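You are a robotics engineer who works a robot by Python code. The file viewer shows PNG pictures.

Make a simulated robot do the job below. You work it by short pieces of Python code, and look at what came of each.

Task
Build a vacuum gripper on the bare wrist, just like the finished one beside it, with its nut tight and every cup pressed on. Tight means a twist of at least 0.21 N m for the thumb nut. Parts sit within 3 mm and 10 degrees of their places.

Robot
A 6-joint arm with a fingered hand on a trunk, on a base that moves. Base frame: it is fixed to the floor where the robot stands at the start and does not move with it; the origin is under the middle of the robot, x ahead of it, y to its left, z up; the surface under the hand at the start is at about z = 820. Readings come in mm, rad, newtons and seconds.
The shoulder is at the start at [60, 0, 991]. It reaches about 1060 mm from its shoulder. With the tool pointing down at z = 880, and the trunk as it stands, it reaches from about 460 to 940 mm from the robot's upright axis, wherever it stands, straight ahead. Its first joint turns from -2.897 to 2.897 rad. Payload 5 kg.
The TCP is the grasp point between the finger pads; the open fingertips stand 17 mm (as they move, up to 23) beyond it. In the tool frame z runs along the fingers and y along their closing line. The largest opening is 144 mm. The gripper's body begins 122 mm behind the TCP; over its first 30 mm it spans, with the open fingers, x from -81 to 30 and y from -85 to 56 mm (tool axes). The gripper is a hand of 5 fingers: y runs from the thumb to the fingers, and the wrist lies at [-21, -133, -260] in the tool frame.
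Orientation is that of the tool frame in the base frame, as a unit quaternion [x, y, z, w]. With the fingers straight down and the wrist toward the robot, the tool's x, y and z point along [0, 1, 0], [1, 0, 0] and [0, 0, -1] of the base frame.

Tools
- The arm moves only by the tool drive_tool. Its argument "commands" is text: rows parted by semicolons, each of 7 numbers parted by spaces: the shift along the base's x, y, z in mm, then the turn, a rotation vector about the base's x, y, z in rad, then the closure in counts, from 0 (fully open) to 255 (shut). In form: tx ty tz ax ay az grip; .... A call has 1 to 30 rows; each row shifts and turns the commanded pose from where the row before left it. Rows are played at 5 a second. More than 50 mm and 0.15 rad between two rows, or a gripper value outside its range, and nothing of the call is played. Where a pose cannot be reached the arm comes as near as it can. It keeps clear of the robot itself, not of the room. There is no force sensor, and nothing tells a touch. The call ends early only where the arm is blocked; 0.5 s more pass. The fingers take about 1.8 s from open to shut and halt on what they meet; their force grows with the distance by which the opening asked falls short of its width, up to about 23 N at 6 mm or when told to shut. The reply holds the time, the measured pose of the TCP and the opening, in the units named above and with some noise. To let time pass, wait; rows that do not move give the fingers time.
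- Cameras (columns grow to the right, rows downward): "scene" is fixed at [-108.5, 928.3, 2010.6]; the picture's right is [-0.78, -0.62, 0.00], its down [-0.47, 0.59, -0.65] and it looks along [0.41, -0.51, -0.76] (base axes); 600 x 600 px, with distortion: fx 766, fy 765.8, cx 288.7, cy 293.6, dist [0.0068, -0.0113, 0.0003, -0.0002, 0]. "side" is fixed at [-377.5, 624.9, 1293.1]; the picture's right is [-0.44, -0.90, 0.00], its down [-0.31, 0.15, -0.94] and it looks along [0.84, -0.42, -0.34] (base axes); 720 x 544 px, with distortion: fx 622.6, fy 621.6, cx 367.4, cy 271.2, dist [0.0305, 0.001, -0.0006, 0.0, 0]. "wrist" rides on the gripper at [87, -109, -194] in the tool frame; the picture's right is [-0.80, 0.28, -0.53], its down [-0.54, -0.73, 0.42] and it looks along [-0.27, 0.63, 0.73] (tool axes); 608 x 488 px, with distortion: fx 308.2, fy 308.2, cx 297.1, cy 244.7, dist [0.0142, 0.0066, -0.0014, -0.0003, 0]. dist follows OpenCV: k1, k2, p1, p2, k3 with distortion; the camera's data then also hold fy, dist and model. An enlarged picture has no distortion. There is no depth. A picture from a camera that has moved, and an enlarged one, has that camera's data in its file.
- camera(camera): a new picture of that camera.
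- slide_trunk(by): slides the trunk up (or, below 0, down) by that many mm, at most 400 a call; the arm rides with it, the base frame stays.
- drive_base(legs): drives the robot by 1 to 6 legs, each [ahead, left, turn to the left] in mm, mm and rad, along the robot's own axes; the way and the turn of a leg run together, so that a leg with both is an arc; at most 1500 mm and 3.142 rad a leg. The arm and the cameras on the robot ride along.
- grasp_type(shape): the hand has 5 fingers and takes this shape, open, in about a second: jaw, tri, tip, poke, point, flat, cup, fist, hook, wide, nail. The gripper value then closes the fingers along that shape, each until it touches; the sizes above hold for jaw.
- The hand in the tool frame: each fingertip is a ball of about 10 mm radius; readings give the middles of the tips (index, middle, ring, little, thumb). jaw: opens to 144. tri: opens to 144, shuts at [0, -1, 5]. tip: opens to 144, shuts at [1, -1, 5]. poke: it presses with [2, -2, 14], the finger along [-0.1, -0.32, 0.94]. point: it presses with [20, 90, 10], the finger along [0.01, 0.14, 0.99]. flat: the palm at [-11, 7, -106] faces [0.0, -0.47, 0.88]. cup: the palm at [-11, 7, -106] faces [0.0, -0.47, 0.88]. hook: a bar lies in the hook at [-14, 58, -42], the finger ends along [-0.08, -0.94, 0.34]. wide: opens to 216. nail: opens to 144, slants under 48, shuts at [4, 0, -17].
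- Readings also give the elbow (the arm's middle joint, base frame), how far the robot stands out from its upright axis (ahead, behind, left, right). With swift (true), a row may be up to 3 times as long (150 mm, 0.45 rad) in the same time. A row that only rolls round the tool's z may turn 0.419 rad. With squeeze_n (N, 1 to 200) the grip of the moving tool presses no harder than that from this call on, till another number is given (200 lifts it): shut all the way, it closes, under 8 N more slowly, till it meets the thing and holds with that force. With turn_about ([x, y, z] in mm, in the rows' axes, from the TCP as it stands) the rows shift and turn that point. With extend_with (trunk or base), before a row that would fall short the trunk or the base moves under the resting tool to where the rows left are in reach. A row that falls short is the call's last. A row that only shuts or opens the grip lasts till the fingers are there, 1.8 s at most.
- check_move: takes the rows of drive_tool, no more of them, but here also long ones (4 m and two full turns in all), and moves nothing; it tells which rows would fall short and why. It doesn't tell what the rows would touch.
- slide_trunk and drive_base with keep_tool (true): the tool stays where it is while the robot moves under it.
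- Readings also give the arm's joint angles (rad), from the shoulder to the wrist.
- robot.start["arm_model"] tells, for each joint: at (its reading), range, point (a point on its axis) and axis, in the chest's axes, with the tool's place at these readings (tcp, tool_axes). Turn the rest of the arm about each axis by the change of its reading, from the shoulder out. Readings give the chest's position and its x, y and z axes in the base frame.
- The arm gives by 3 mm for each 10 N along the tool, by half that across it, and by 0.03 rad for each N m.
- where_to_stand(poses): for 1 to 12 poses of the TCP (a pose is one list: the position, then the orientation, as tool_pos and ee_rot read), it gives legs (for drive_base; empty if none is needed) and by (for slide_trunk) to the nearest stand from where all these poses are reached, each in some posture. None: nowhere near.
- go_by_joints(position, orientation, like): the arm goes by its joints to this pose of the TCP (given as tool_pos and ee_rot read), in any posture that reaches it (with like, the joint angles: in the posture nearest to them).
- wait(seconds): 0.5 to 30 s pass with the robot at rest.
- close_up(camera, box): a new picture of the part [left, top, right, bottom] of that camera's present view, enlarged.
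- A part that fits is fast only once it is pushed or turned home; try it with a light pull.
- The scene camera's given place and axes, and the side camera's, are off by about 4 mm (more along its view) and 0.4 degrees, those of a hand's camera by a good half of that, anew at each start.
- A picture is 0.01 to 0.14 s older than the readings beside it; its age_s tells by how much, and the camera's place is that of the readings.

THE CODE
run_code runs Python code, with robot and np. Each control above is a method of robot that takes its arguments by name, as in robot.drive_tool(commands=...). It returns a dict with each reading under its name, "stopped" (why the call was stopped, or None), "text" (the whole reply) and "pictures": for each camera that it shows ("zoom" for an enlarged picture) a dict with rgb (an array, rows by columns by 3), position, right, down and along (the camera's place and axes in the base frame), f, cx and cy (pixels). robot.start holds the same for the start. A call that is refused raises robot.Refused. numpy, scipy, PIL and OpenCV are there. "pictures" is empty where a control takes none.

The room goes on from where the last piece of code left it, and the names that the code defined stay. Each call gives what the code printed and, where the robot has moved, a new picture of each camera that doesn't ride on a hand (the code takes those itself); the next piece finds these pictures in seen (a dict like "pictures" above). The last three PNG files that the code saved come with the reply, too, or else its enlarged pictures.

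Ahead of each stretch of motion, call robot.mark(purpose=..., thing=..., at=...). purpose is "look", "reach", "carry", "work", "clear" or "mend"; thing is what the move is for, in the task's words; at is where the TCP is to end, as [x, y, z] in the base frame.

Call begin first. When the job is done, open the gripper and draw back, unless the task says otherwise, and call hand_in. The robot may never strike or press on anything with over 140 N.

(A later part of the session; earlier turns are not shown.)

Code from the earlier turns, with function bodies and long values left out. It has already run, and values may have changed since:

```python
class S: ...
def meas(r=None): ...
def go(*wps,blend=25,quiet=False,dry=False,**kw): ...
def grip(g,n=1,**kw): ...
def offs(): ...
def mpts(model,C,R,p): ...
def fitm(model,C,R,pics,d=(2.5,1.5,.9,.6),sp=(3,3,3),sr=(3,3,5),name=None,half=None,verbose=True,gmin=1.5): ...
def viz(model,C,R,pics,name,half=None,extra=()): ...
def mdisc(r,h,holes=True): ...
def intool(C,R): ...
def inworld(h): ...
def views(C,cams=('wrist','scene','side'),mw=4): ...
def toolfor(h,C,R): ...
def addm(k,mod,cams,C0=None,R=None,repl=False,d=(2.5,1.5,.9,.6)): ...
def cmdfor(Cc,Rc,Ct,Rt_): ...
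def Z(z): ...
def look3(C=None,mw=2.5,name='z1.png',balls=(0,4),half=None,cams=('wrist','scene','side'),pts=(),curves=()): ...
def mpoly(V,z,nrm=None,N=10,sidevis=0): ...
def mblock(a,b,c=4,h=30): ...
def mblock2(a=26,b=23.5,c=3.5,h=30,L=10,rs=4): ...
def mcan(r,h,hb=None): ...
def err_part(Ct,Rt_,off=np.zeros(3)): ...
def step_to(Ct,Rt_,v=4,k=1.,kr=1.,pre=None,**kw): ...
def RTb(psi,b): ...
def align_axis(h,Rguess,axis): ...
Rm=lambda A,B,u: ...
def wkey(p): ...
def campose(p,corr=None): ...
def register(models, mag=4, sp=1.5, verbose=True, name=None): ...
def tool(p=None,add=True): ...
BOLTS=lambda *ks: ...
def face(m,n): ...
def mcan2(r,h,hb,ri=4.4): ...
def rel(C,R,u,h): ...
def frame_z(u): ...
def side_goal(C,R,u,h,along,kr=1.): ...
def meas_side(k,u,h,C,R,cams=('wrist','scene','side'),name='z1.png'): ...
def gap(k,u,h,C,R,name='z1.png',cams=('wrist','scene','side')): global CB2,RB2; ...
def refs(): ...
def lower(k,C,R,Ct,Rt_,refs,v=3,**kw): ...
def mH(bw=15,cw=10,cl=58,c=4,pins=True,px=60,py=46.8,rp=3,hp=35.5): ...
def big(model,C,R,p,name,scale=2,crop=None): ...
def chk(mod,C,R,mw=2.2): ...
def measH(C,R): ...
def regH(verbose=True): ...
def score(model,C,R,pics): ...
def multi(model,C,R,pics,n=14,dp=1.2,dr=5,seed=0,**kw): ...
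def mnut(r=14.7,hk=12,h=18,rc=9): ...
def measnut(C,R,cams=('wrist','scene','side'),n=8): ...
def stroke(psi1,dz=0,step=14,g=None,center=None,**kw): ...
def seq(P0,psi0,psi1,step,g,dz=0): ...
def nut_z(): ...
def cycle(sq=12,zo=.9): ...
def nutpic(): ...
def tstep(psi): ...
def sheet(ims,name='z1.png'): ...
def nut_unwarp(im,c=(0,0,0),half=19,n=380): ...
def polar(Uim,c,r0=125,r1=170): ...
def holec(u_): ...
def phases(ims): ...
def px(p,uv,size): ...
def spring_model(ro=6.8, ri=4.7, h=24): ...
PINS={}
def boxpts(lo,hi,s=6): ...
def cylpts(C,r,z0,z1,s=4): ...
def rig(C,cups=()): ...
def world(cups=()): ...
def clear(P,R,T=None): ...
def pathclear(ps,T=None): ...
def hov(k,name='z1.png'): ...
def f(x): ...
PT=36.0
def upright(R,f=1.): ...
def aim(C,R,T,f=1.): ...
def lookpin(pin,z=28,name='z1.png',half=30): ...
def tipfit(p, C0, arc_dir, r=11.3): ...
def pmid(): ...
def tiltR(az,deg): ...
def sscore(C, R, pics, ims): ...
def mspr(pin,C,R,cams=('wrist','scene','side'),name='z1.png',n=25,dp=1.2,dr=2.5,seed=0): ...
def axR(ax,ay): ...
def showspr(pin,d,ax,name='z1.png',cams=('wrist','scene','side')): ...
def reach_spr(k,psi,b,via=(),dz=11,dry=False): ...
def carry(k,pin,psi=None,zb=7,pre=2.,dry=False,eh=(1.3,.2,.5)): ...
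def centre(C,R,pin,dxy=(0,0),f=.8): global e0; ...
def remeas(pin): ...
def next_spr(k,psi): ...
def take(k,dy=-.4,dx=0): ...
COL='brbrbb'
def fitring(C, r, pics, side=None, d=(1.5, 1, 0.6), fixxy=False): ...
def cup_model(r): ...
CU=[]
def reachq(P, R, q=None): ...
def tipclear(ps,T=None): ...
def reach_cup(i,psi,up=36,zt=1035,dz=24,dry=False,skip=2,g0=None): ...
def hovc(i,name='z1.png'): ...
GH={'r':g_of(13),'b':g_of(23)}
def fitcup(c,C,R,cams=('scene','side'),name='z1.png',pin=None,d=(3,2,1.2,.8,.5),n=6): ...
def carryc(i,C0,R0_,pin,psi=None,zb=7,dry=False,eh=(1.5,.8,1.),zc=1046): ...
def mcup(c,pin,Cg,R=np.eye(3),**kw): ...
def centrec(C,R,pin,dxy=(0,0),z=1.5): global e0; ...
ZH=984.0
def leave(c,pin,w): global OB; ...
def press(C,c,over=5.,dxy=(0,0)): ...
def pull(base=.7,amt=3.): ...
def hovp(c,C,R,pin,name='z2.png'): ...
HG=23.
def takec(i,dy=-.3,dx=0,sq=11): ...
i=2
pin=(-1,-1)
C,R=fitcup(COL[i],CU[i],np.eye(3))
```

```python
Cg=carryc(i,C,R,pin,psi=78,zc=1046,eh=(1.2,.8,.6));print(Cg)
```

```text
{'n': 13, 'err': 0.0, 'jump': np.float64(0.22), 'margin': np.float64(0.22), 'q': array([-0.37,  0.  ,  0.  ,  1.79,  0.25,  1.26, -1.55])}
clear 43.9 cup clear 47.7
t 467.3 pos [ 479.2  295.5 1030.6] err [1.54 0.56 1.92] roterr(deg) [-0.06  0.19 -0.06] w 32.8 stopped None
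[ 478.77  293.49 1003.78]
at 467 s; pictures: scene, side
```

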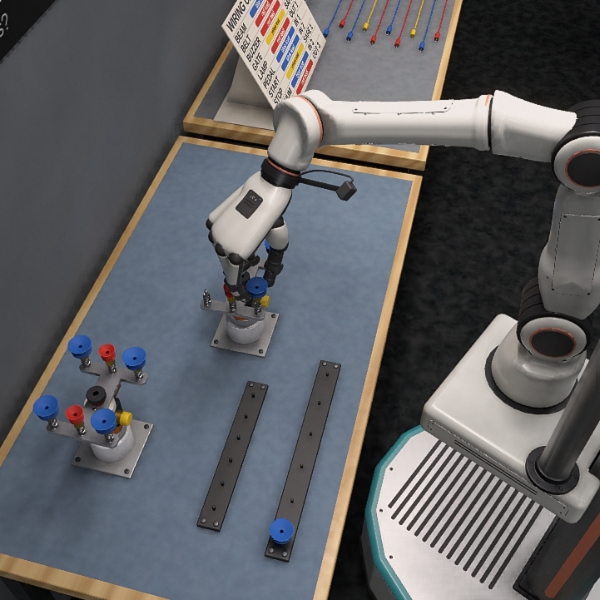

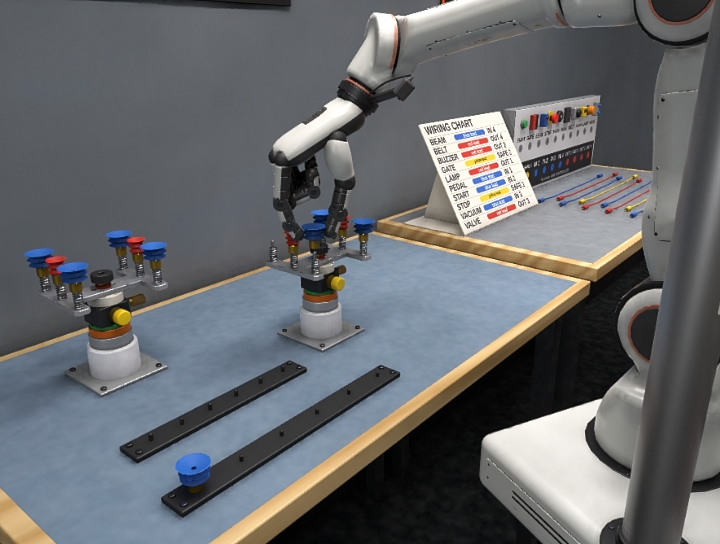

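```python
C,R=mcup(COL[i],pin,Cg)
```

```text
1404 [ 477.85  294.52 1002.21] [ 0.   -0.04 57.3 ]
  1404 [ 477.85  294.52 1002.21] [ 0.01 -0.04 57.3 ]
  1404 [ 477.86  294.52 1002.21] [ 0.   -0.03 57.3 ]
bottom - pin top [-0.57  0.8   6.75] axis [ 0.   -0.04] hand err [1.54 0.56 1.92]
at 467 s; pictures: z1.png
```

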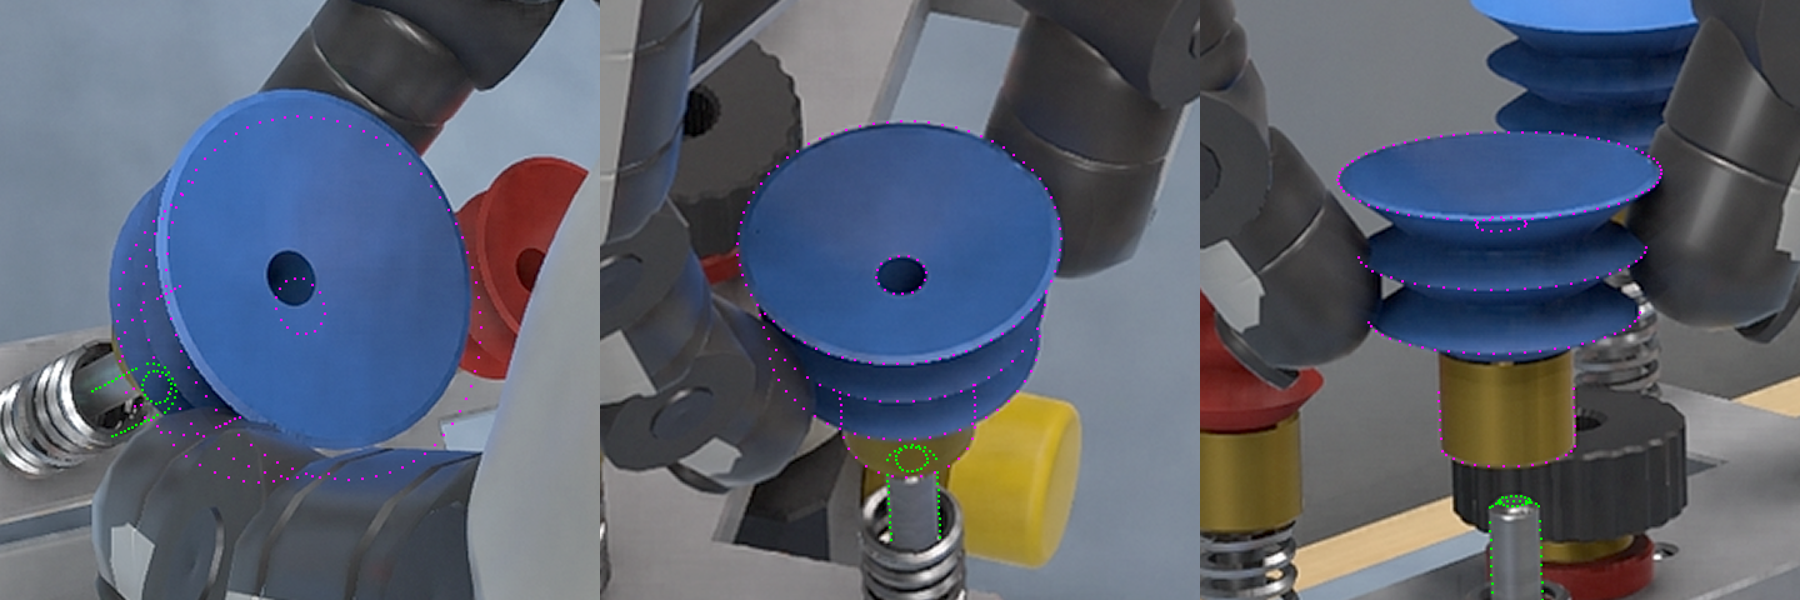

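```python
centrec(C,R,pin,(.1,-.2),z=1.2)
```

```text
[ 0.67 -1.   -5.55]
t 468.1 pos [ 479.7  295.3 1023. ] err [ 1.37  1.36 -0.13] roterr(deg) [-0.07  0.08 -0.06] w 32.8 stopped None
at 468 s; pictures: scene, side
```

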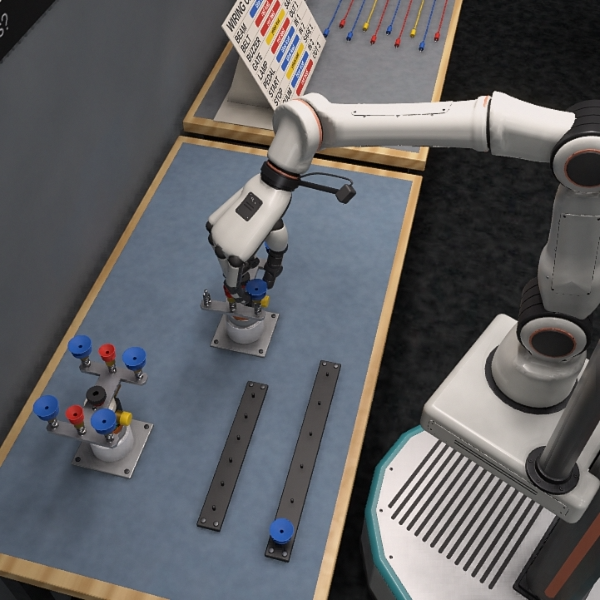

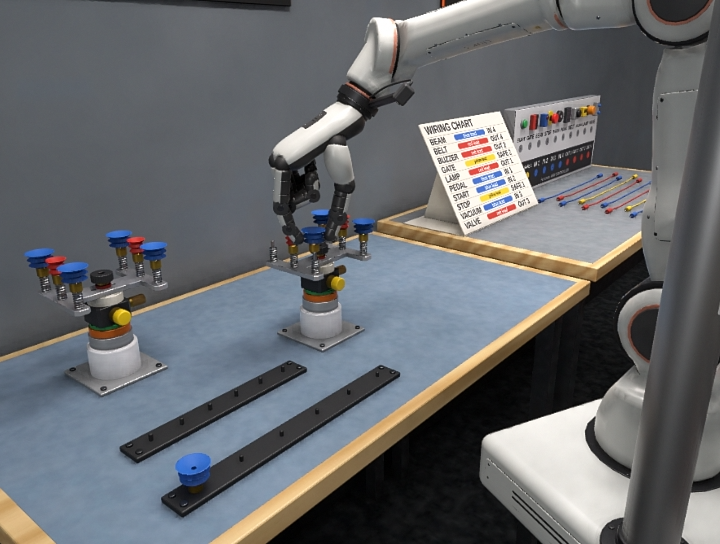

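```python
C,R=mcup(COL[i],pin,PINS[pin]+Z(PT+1.3))
```

```text
1407 [479.36 294.35 996.18] [-0.22  0.05 57.3 ]
  1407 [479.36 294.35 996.18] [-0.23  0.05 57.3 ]
  1407 [479.36 294.35 996.18] [-0.23  0.06 57.3 ]
bottom - pin top [0.93 0.63 0.72] axis [-0.22  0.05] hand err [ 1.37  1.36 -0.13]
at 468 s; pictures: z1.png
```

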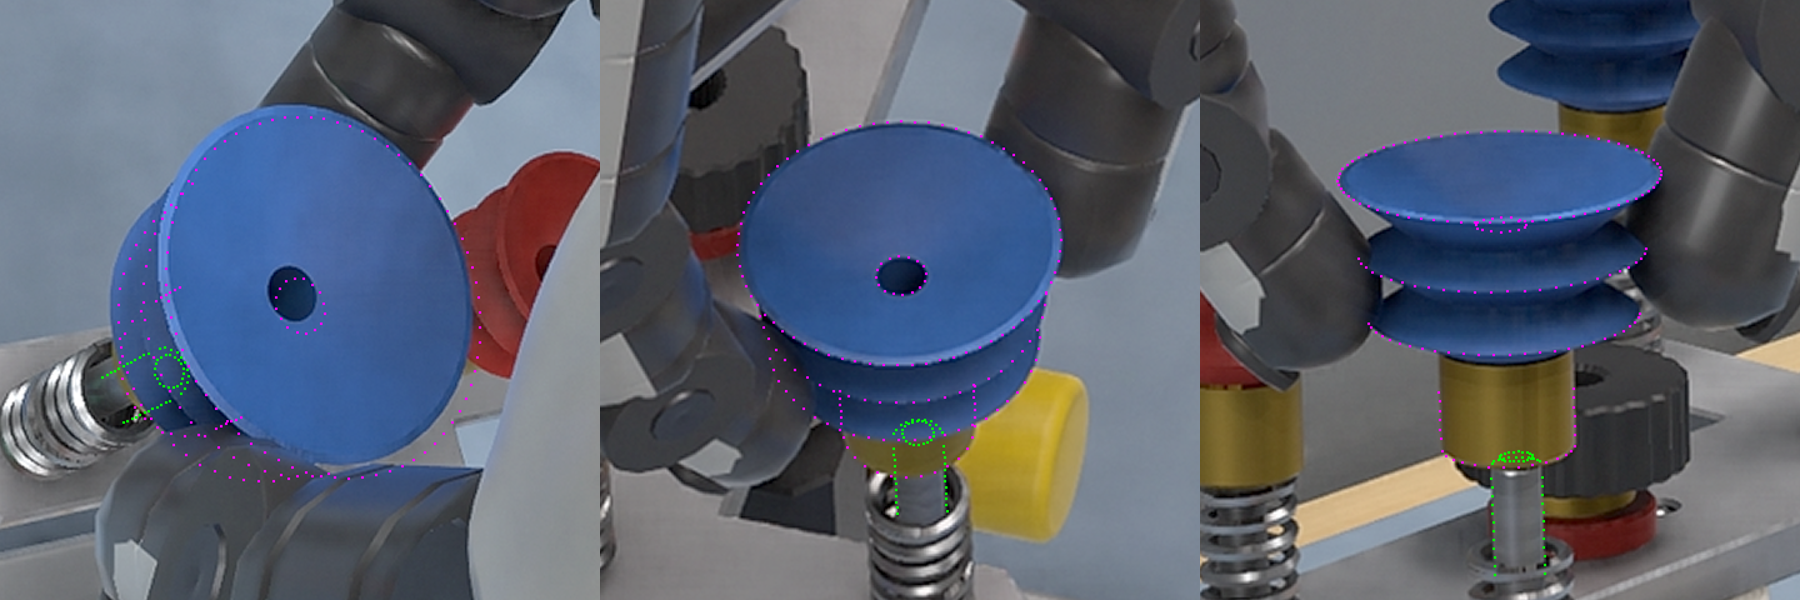

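```python
go((S.P+np.array([-.8,-.9,0.]),None,None,5))
```

```text
t 468.6 pos [ 478.7  294.5 1023.2] err [1.17 1.46 0.07] roterr(deg) [-0.07  0.08 -0.06] w 32.8 stopped None
at 469 s; pictures: scene, side
```

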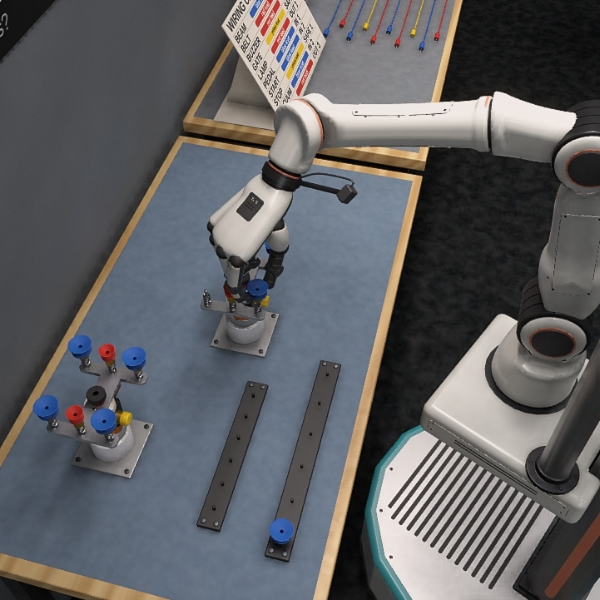

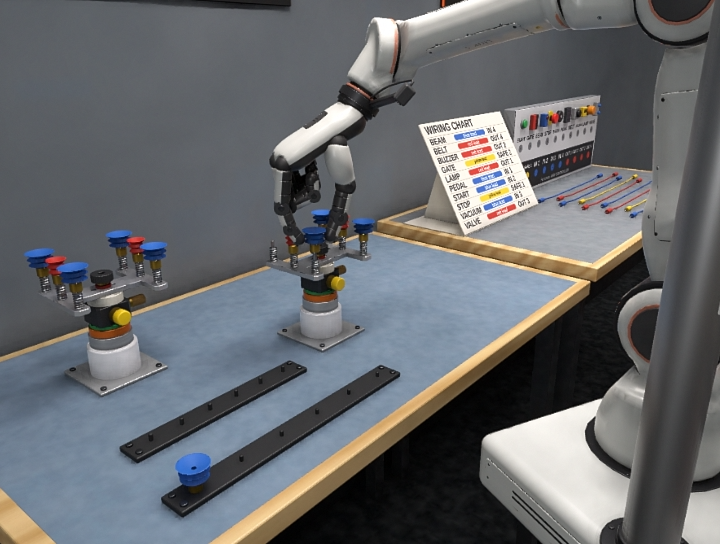

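```python
C,R=mcup(COL[i],pin,PINS[pin]+Z(PT+.8))
```

```text
1397 [478.06 293.5  995.99] [-0.3  0.1 57.3]
  1397 [478.06 293.51 995.99] [-0.29  0.1  57.3 ]
  1397 [478.05 293.5  995.99] [-0.27  0.1  57.3 ]
bottom - pin top [-0.36 -0.22  0.53] axis [-0.3  0.1] hand err [1.17 1.46 0.07]
at 469 s; pictures: z1.png
```

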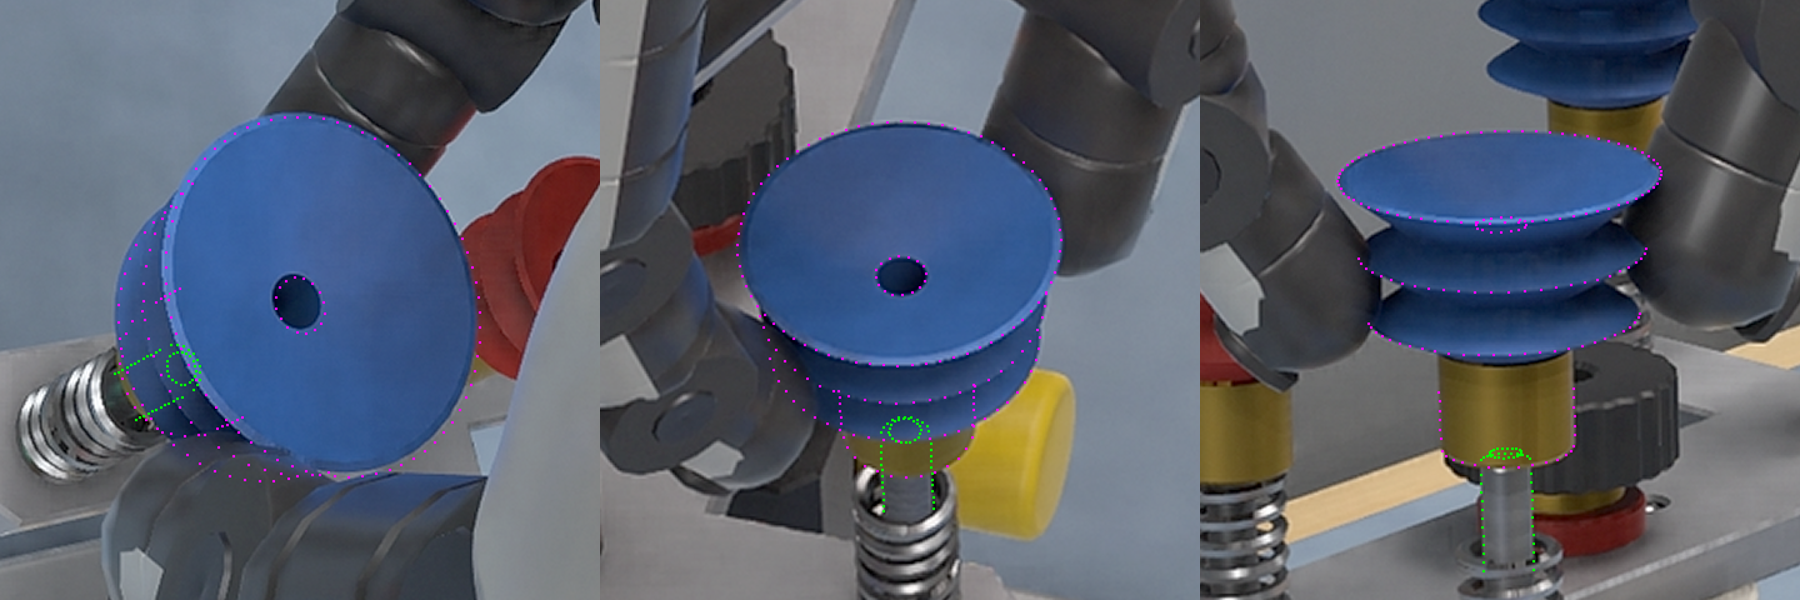

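```python
press(C,'b',5.,(0,0))
```

```text
t 470.4 pos [ 479.2  293.2 1009.9] err [1.67 0.16 3.75] roterr(deg) [ 0.15 -0.06 -0.18] w 30.0 stopped None
[0.6, 23.2, 5.2] [-1.3, -23.2, 4.1]
at 470 s; pictures: scene, side
```

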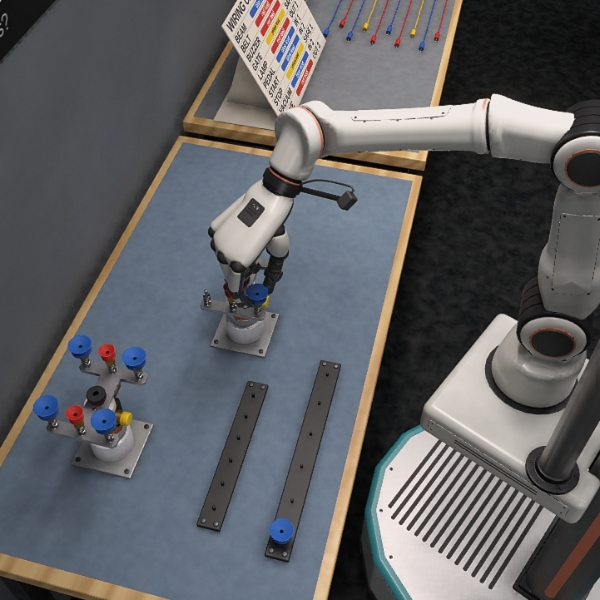

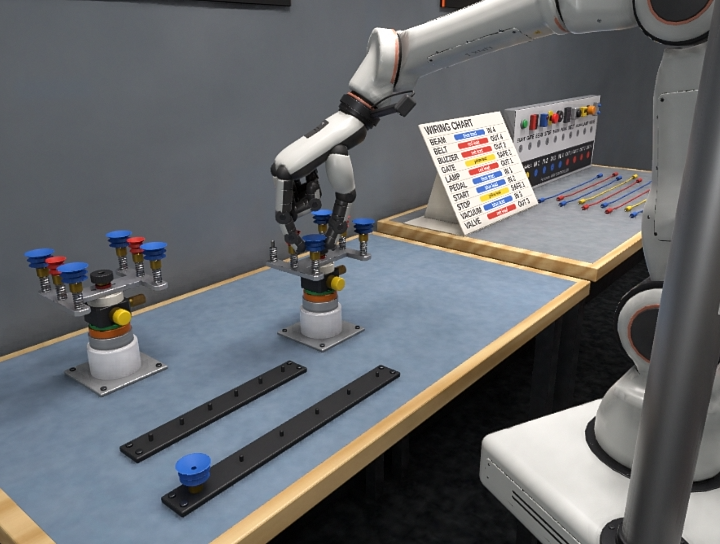

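```python
C,R=mcup(COL[i],pin,PINS[pin]+Z(PT-11));print(C,ZH)
```

```text
1372 [478.66 293.67 983.85] [-0.02 -0.01 57.3 ]
  1372 [478.66 293.67 983.85] [-0.02 -0.02 57.3 ]
  1372 [478.66 293.66 983.86] [-0.02 -0.   57.3 ]
bottom - pin top [  0.23  -0.06 -11.61] axis [-0.02 -0.01] hand err [1.67 0.16 3.75]
[478.66 293.67 983.85] 984.0
at 470 s; pictures: z1.png
```

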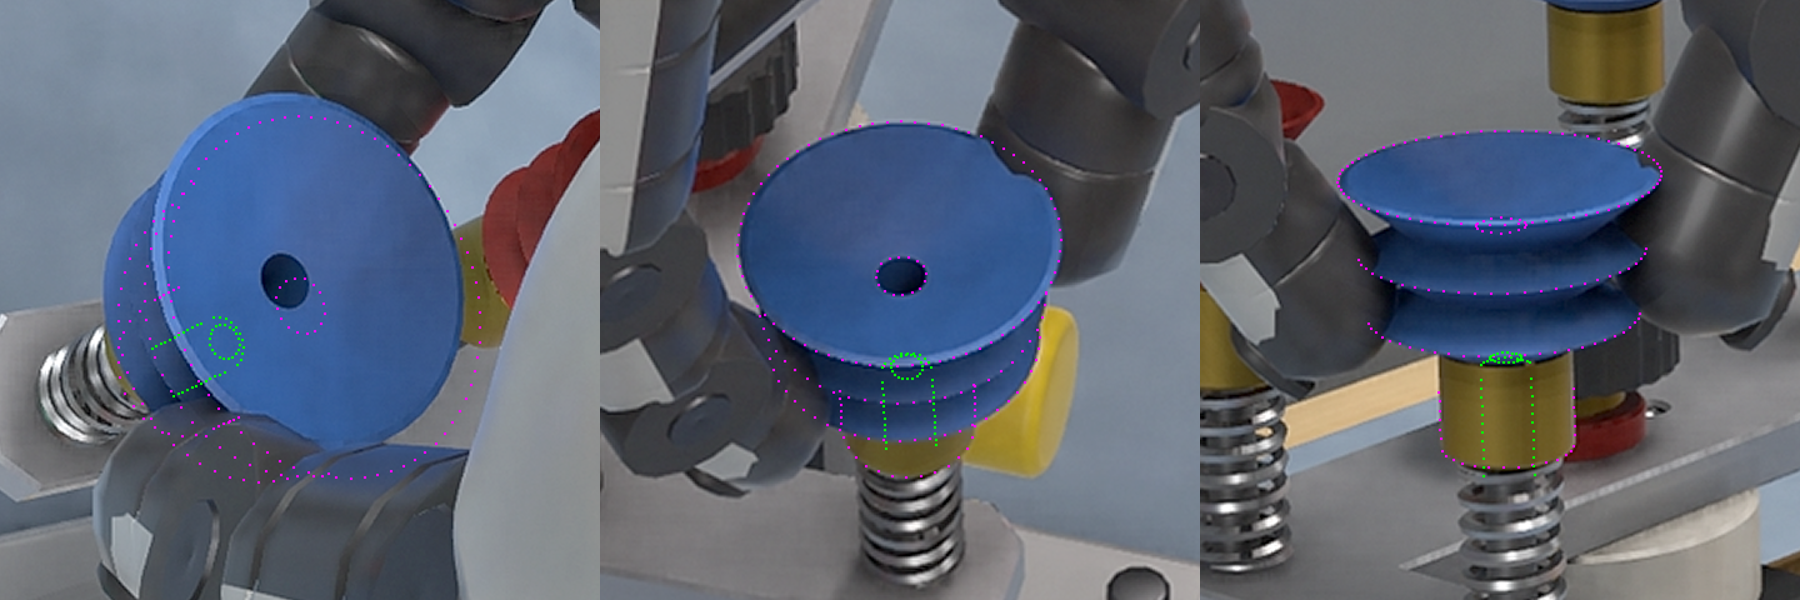

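```python
robot.mark(purpose='work',thing='blue cup',at=[float(v) for v in S.P+Z(6.5)])
e=(meas()[0]-S.P)[2];print(e)
go((S.P+Z(e-.3+3.2),None,None,4.),squeeze_n=2)
print(S.last['fingertips'][0],S.last['fingertips'][4],meas()[0]-S.P)
```

```text
3.7547616770038985
t 471.2 pos [ 477.8  293.8 1012.9] err [0.27 0.76 0.1 ] roterr(deg) [-0.07  0.08 -0.06] w 28.8 stopped None
[0.2, 25.6, 6.0] [-0.2, -24.3, 3.9] [0.27 0.76 0.1 ]
at 471 s; pictures: scene, side
```

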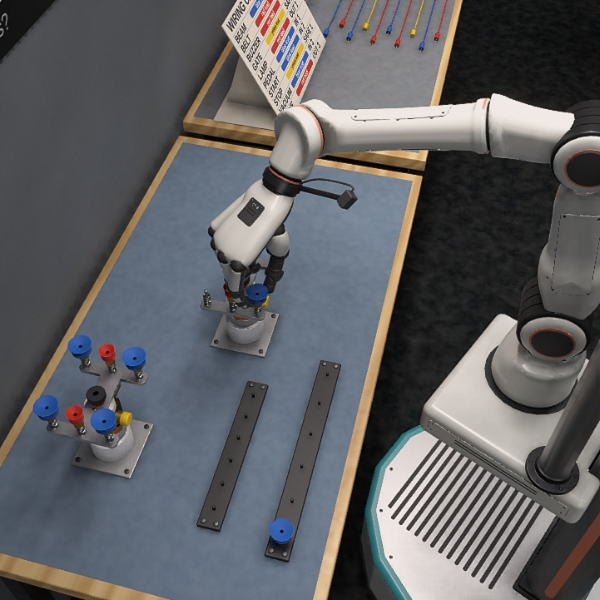

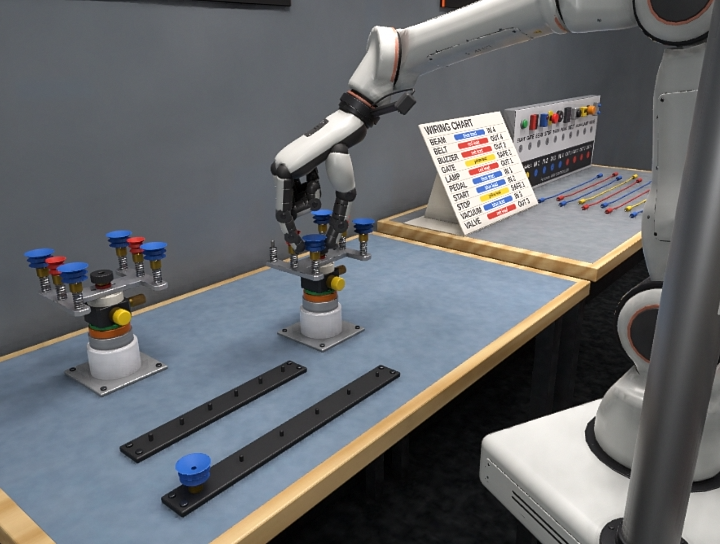

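```python
C,R=mcup(COL[i],pin,PINS[pin]+Z(PT-11));print(C,ZH)
```

```text
1394 [478.68 293.7  983.87] [-0.04 -0.12 57.3 ]
  1394 [478.68 293.7  983.87] [-0.05 -0.11 57.3 ]
  1394 [478.69 293.7  983.87] [-0.05 -0.11 57.3 ]
bottom - pin top [  0.25  -0.02 -11.59] axis [-0.04 -0.12] hand err [0.27 0.76 0.1 ]
[478.68 293.7  983.87] 984.0
at 471 s; pictures: z1.png
```

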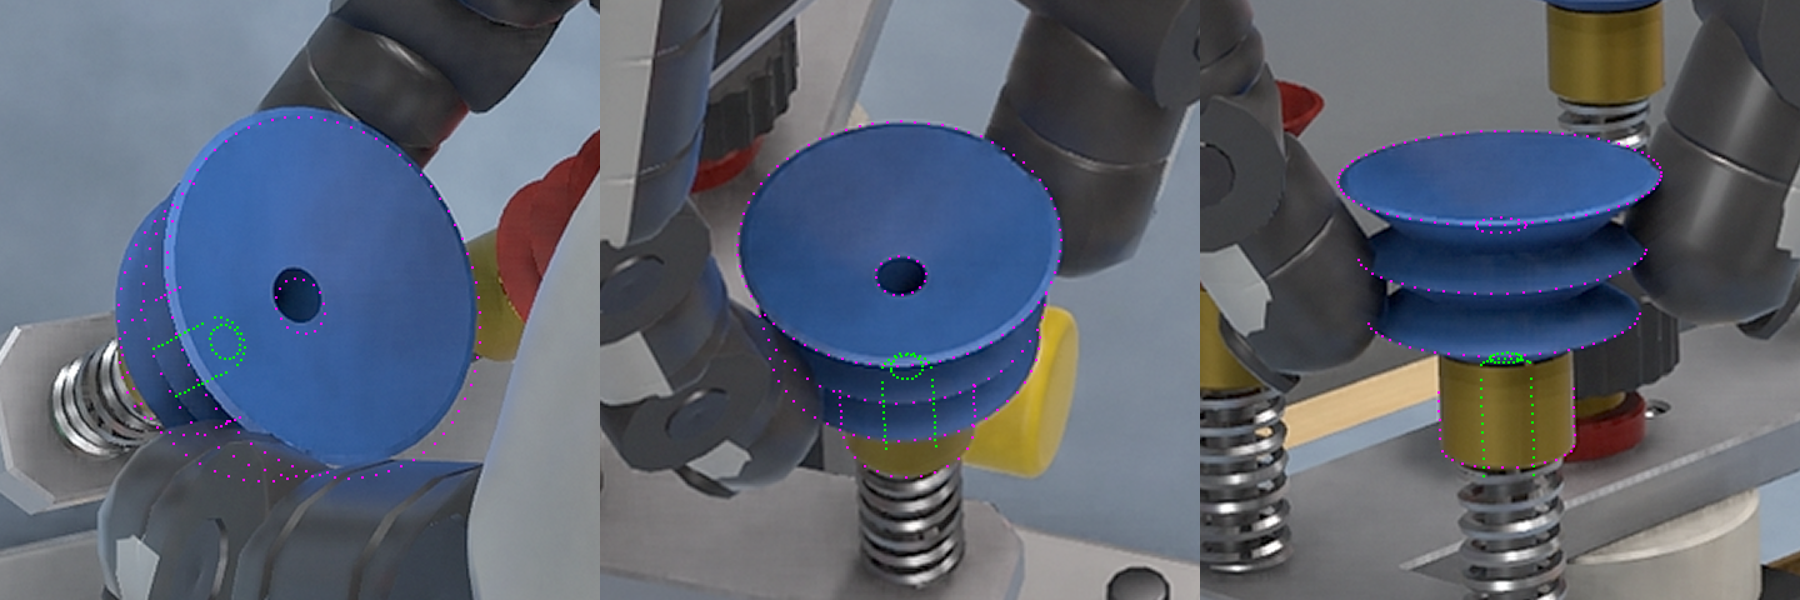

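```python
leave('b',pin,50)
i=0;pin=(-1,1)
for psi in (66,72,78):
    ps=reach_cup(i,psi,up=48,zt=1050,skip=3,dry=True)
print([ (np.round(p,0).tolist(),round(float(g))) for p,r,g in ps]);print(pathclear(ps[0:]),tipclear(ps[1:]),tipclear(ps[2:]))
```

```text
[-0.2, 34.6, 6.1] [1.0, -36.3, 4.0]
{'n': 15, 'err': 0.0, 'jump': np.float64(0.23), 'margin': np.float64(0.49), 'q': array([-1.27,  0.09,  0.  ,  2.08, -0.32,  0.39,  0.21])}
clear 71.6 31.0
{'n': 15, 'err': 0.0, 'jump': np.float64(0.19), 'margin': np.float64(0.49), 'q': array([-1.24,  0.1 ,  0.  ,  2.08, -0.06,  0.38, -0.14])}
clear 71.7 30.5
{'n': 15, 'err': 0.0, 'jump': np.float64(0.15), 'margin': np.float64(0.5), 'q': array([-1.21,  0.1 ,  0.  ,  2.07,  0.17,  0.4 , -0.48])}
clear 71.6 30.0
[([478.0, 293.0, 1022.0], 166), ([478.0, 293.0, 1041.0], 166), ([469.0, 301.0, 1059.0], 166), ([438.0, 332.0, 1058.0], 165), ([406.0, 363.0, 1055.0], 164), ([374.0, 395.0, 1053.0], 163), ([342.0, 426.0, 1050.0], 162), ([310.0, 457.0, 1048.0], 161), ([279.0, 487.0, 1038.0], 159), ([256.0, 510.0, 1008.0], 159), ([239.0, 526.0, 970.0], 159), ([224.0, 541.0, 931.0], 159), ([221.0, 544.0, 910.0], 159), ([221.0, 544.0, 889.0], 159), ([221.0, 544.0, 879.0], 159)]
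37.4 7.0 21.5
at 473 s; pictures: scene, side
```

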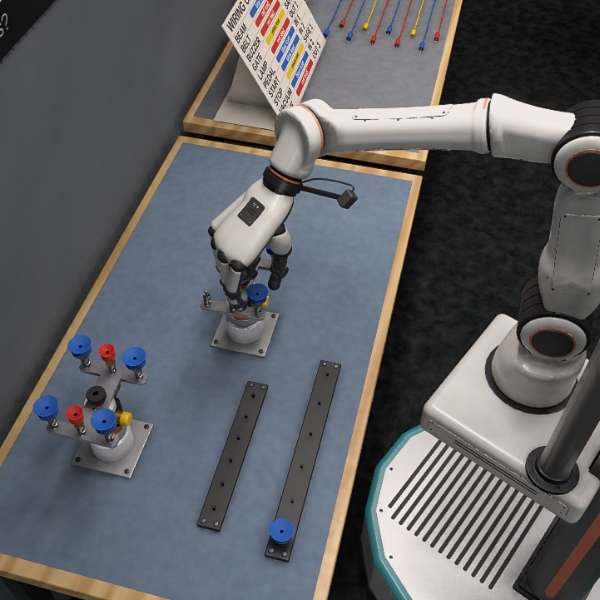

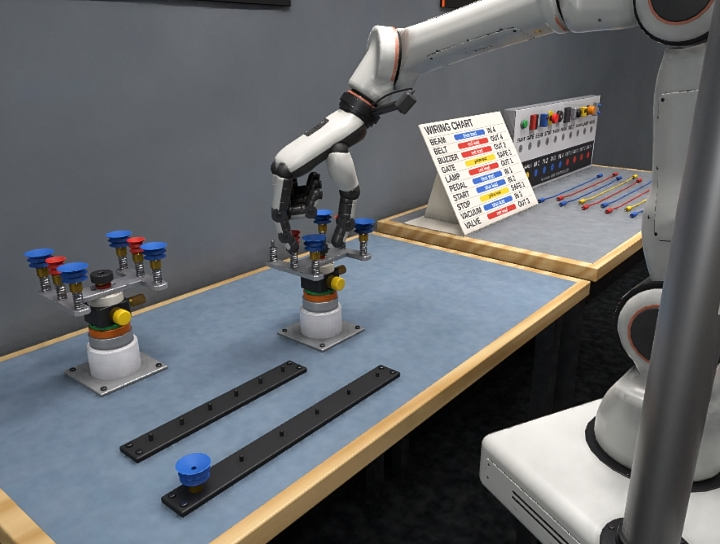

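```python
ps=reach_cup(i,76,up=48,zt=1040,skip=3)
```

```text
{'n': 14, 'err': 0.0, 'jump': np.float64(0.17), 'margin': np.float64(0.5), 'q': array([-1.22,  0.1 ,  0.  ,  2.07,  0.1 ,  0.39, -0.37])}
clear 67.1 34.6
t 476.1 pos [220.8 544.4 883. ] err [-0.37  0.58  3.87] roterr(deg) [-0.26 -0.2   0.33] w 49.7 stopped None
at 476 s; pictures: scene, side
```

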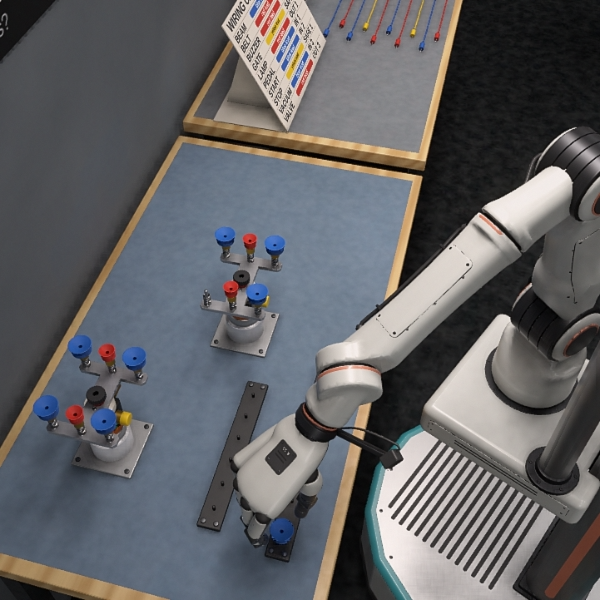

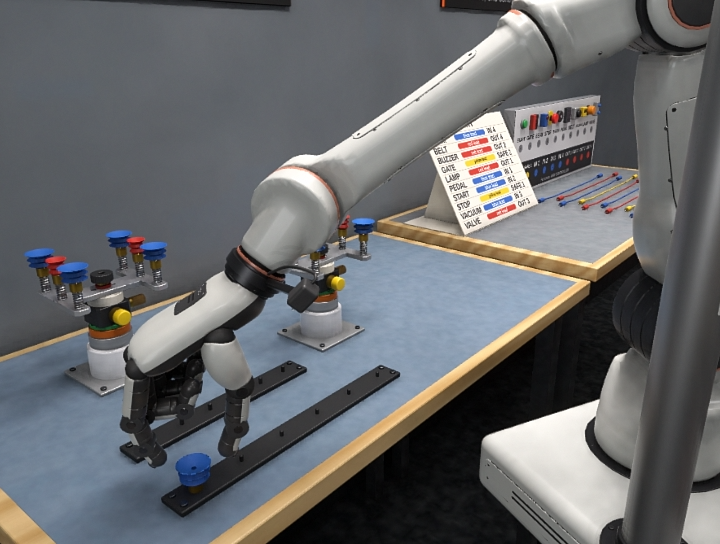

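```python
hovc(i)
```

```text
seen shift [-0.27  1.11  0.48] reading [-0.37  0.58  3.87] [-0.3, 36.2, 6.3] [-0.1, -37.5, 4.4] pinch [-0.93 -1.19 49.95] y -1.38 x 0.62
at 476 s; pictures: z1.png
```

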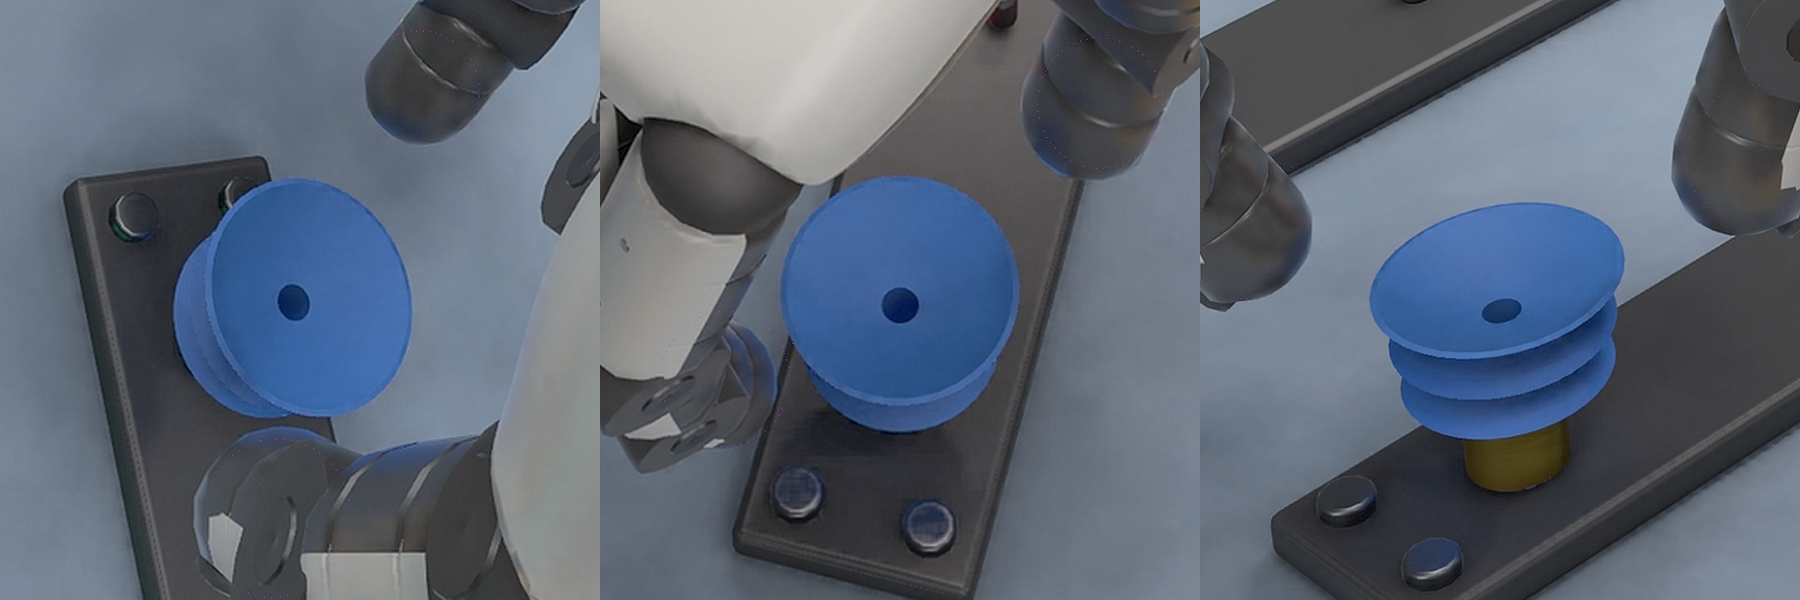

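```python
d=CU[i]+Z(HG)-1.2*S.R[:,1]-pmid()
T=S.P+d;T[2]=CU[i][2]+27.3-.8;print(d,T-S.P)
go((T,None,None,12),quiet=True);h=meas()[0][2]-CU[i][2];print('TCP over cup bottom',h,meas()[0]-S.P,pmid()-CU[i])
if 25.3<h<30.5: grip(GH[COL[i]],3,squeeze_n=11);print(S.last['fingertips'][0],S.last['fingertips'][4])
```

```text
[  0.64   0.03 -26.95] [  0.64   0.03 -25.  ]
TCP over cup bottom 27.1656321544682 [-0.31  0.65  0.67] [-0.29 -0.38 21.94]
t 478.8 pos [221.5 544.6 854.8] err [-0.31  0.75  0.67] roterr(deg) [-0.16 -0.33  0.33] w 30.2 stopped None
[1.4, 24.6, 4.6] [0.2, -25.7, 4.3]
at 479 s; pictures: scene, side
```

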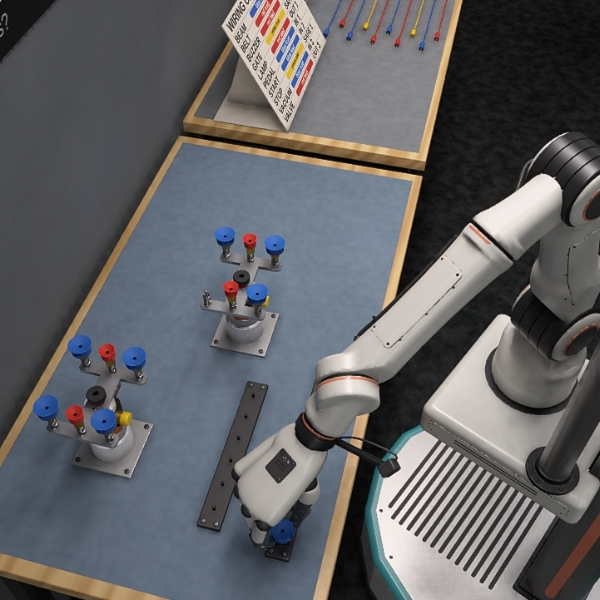

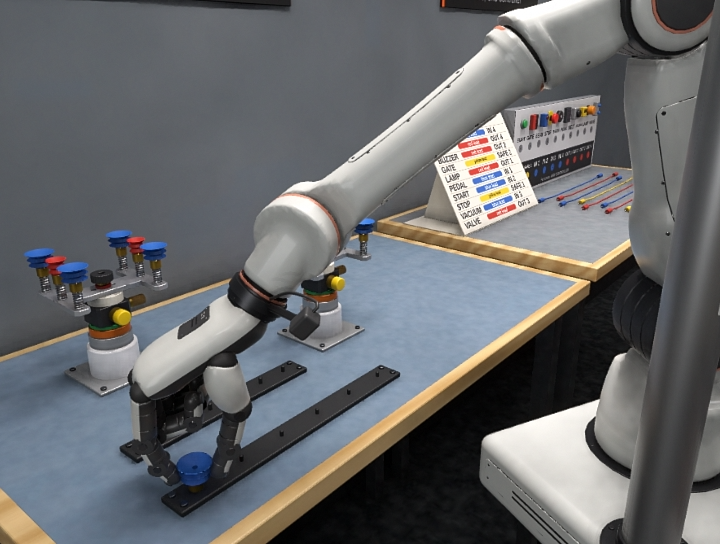

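```python
C,R=fitcup(COL[i],CU[i],np.eye(3));print(C-CU[i],R[:2,2]*57.3,meas()[0]-C)
carryc(i,C,R,pin,psi=78,zc=1052,eh=(1.2,.8,.8),dry=True)
```

```text
1200 [222.03 542.96 828.95] [-2.72 -1.39 57.22]
  1200 [222.01 542.95 828.96] [-2.71 -1.38 57.22]
  1200 [222.01 542.96 828.96] [-2.71 -1.39 57.22]
[ 0.36 -0.43  1.32] [-2.72 -1.39] [-0.53  1.64 25.85]
{'n': 16, 'err': 0.0, 'jump': np.float64(0.15), 'margin': np.float64(0.47), 'q': array([-0.39,  0.29,  0.  ,  1.45,  0.2 ,  1.33, -1.52])}
clear 46.3 cup clear 20.2
at 479 s; pictures: z1.png
```

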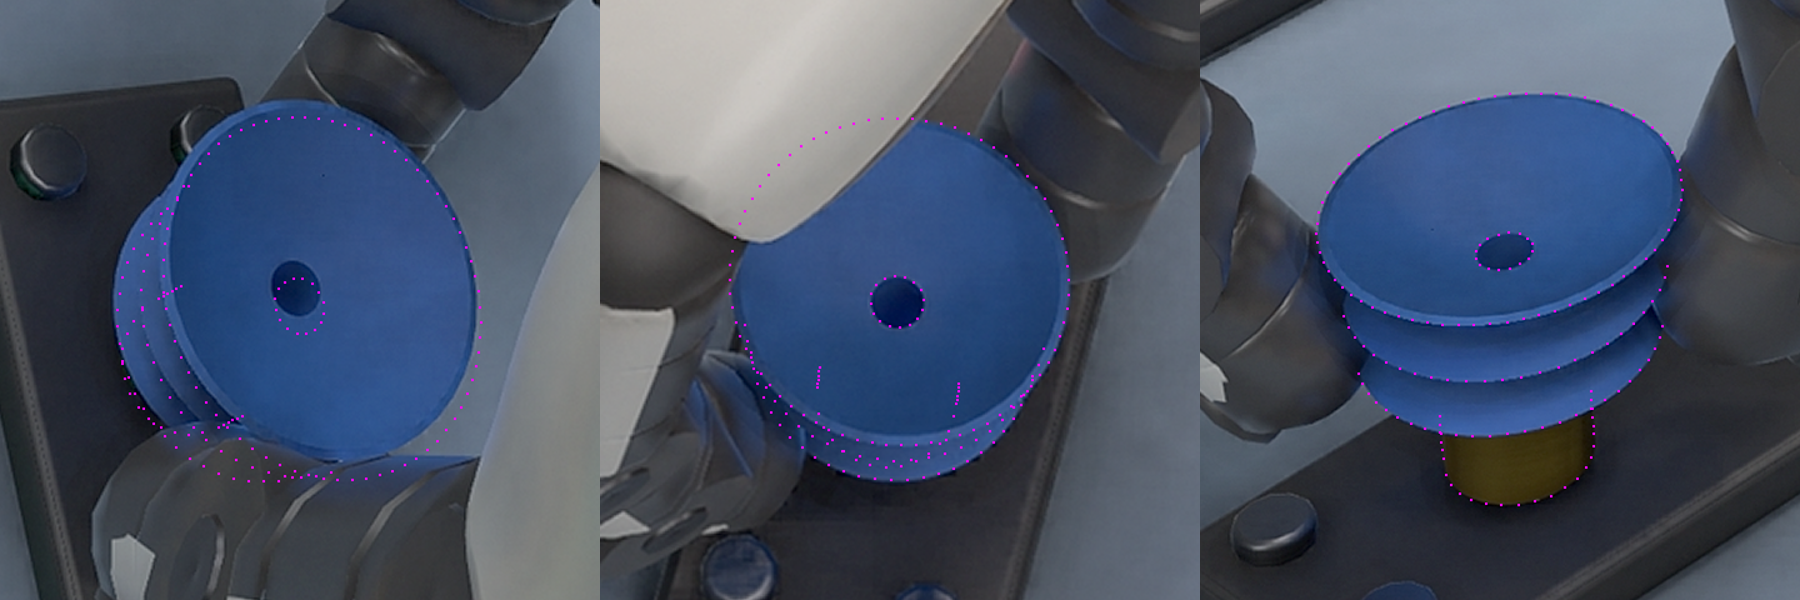

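```python
Cg=carryc(i,C,R,pin,psi=78,zc=1052,eh=(1.2,.8,.8));print(Cg)
```

```text
{'n': 16, 'err': 0.0, 'jump': np.float64(0.15), 'margin': np.float64(0.47), 'q': array([-0.39,  0.29,  0.  ,  1.45,  0.2 ,  1.33, -1.52])}
clear 46.3 cup clear 20.2
t 482.4 pos [ 565.   335.6 1028.1] err [2.24 0.07 0.65] roterr(deg) [0.06 0.24 0.05] w 30.2 stopped None
[ 564.38  333.31 1002.31]
at 482 s; pictures: scene, side
```

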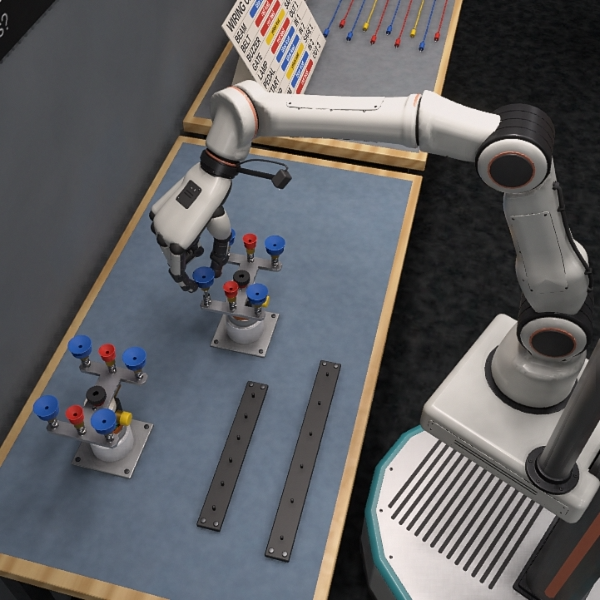

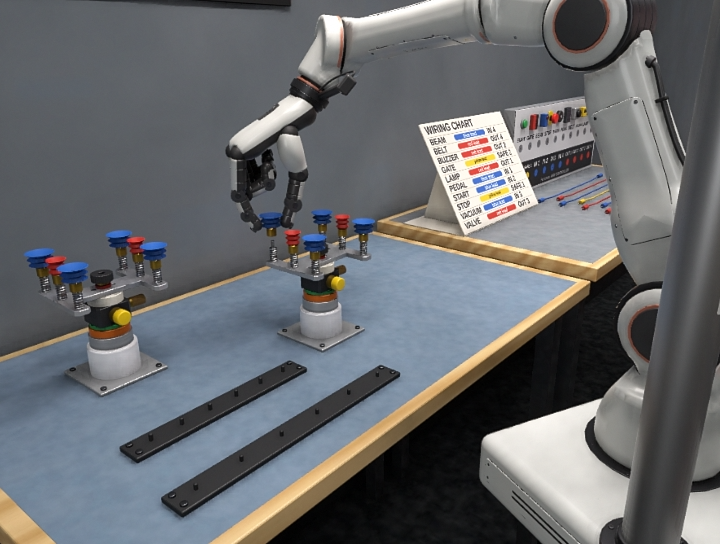

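```python
C,R=mcup(COL[i],pin,Cg)
```

```text
1423 [ 562.55  335.   1004.2 ] [ 0.26 -0.12 57.3 ]
  1423 [ 562.54  335.   1004.2 ] [ 0.27 -0.13 57.3 ]
  1423 [ 562.54  334.99 1004.2 ] [ 0.27 -0.12 57.3 ]
bottom - pin top [-0.79  0.95  8.74] axis [ 0.26 -0.12] hand err [2.24 0.07 0.65]
at 482 s; pictures: z1.png
```

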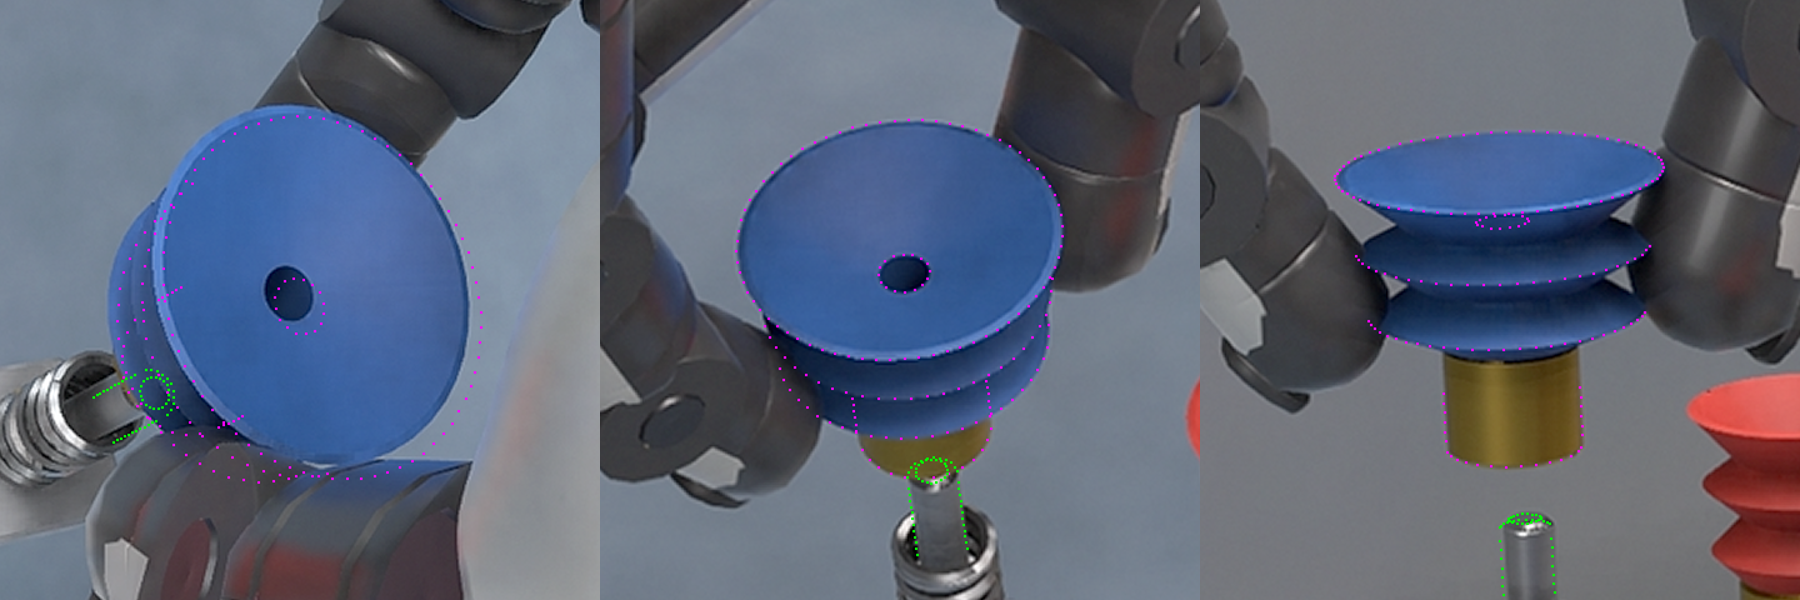

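```python
centrec(C,R,pin,(-.3,-.6),z=1.3)
```

```text
[ 0.49 -1.55 -7.44]
t 483.1 pos [ 563.8  333.6 1021.3] err [ 0.55 -0.38  1.29] roterr(deg) [0.07 0.24 0.16] w 30.2 stopped None
at 483 s; pictures: scene, side
```

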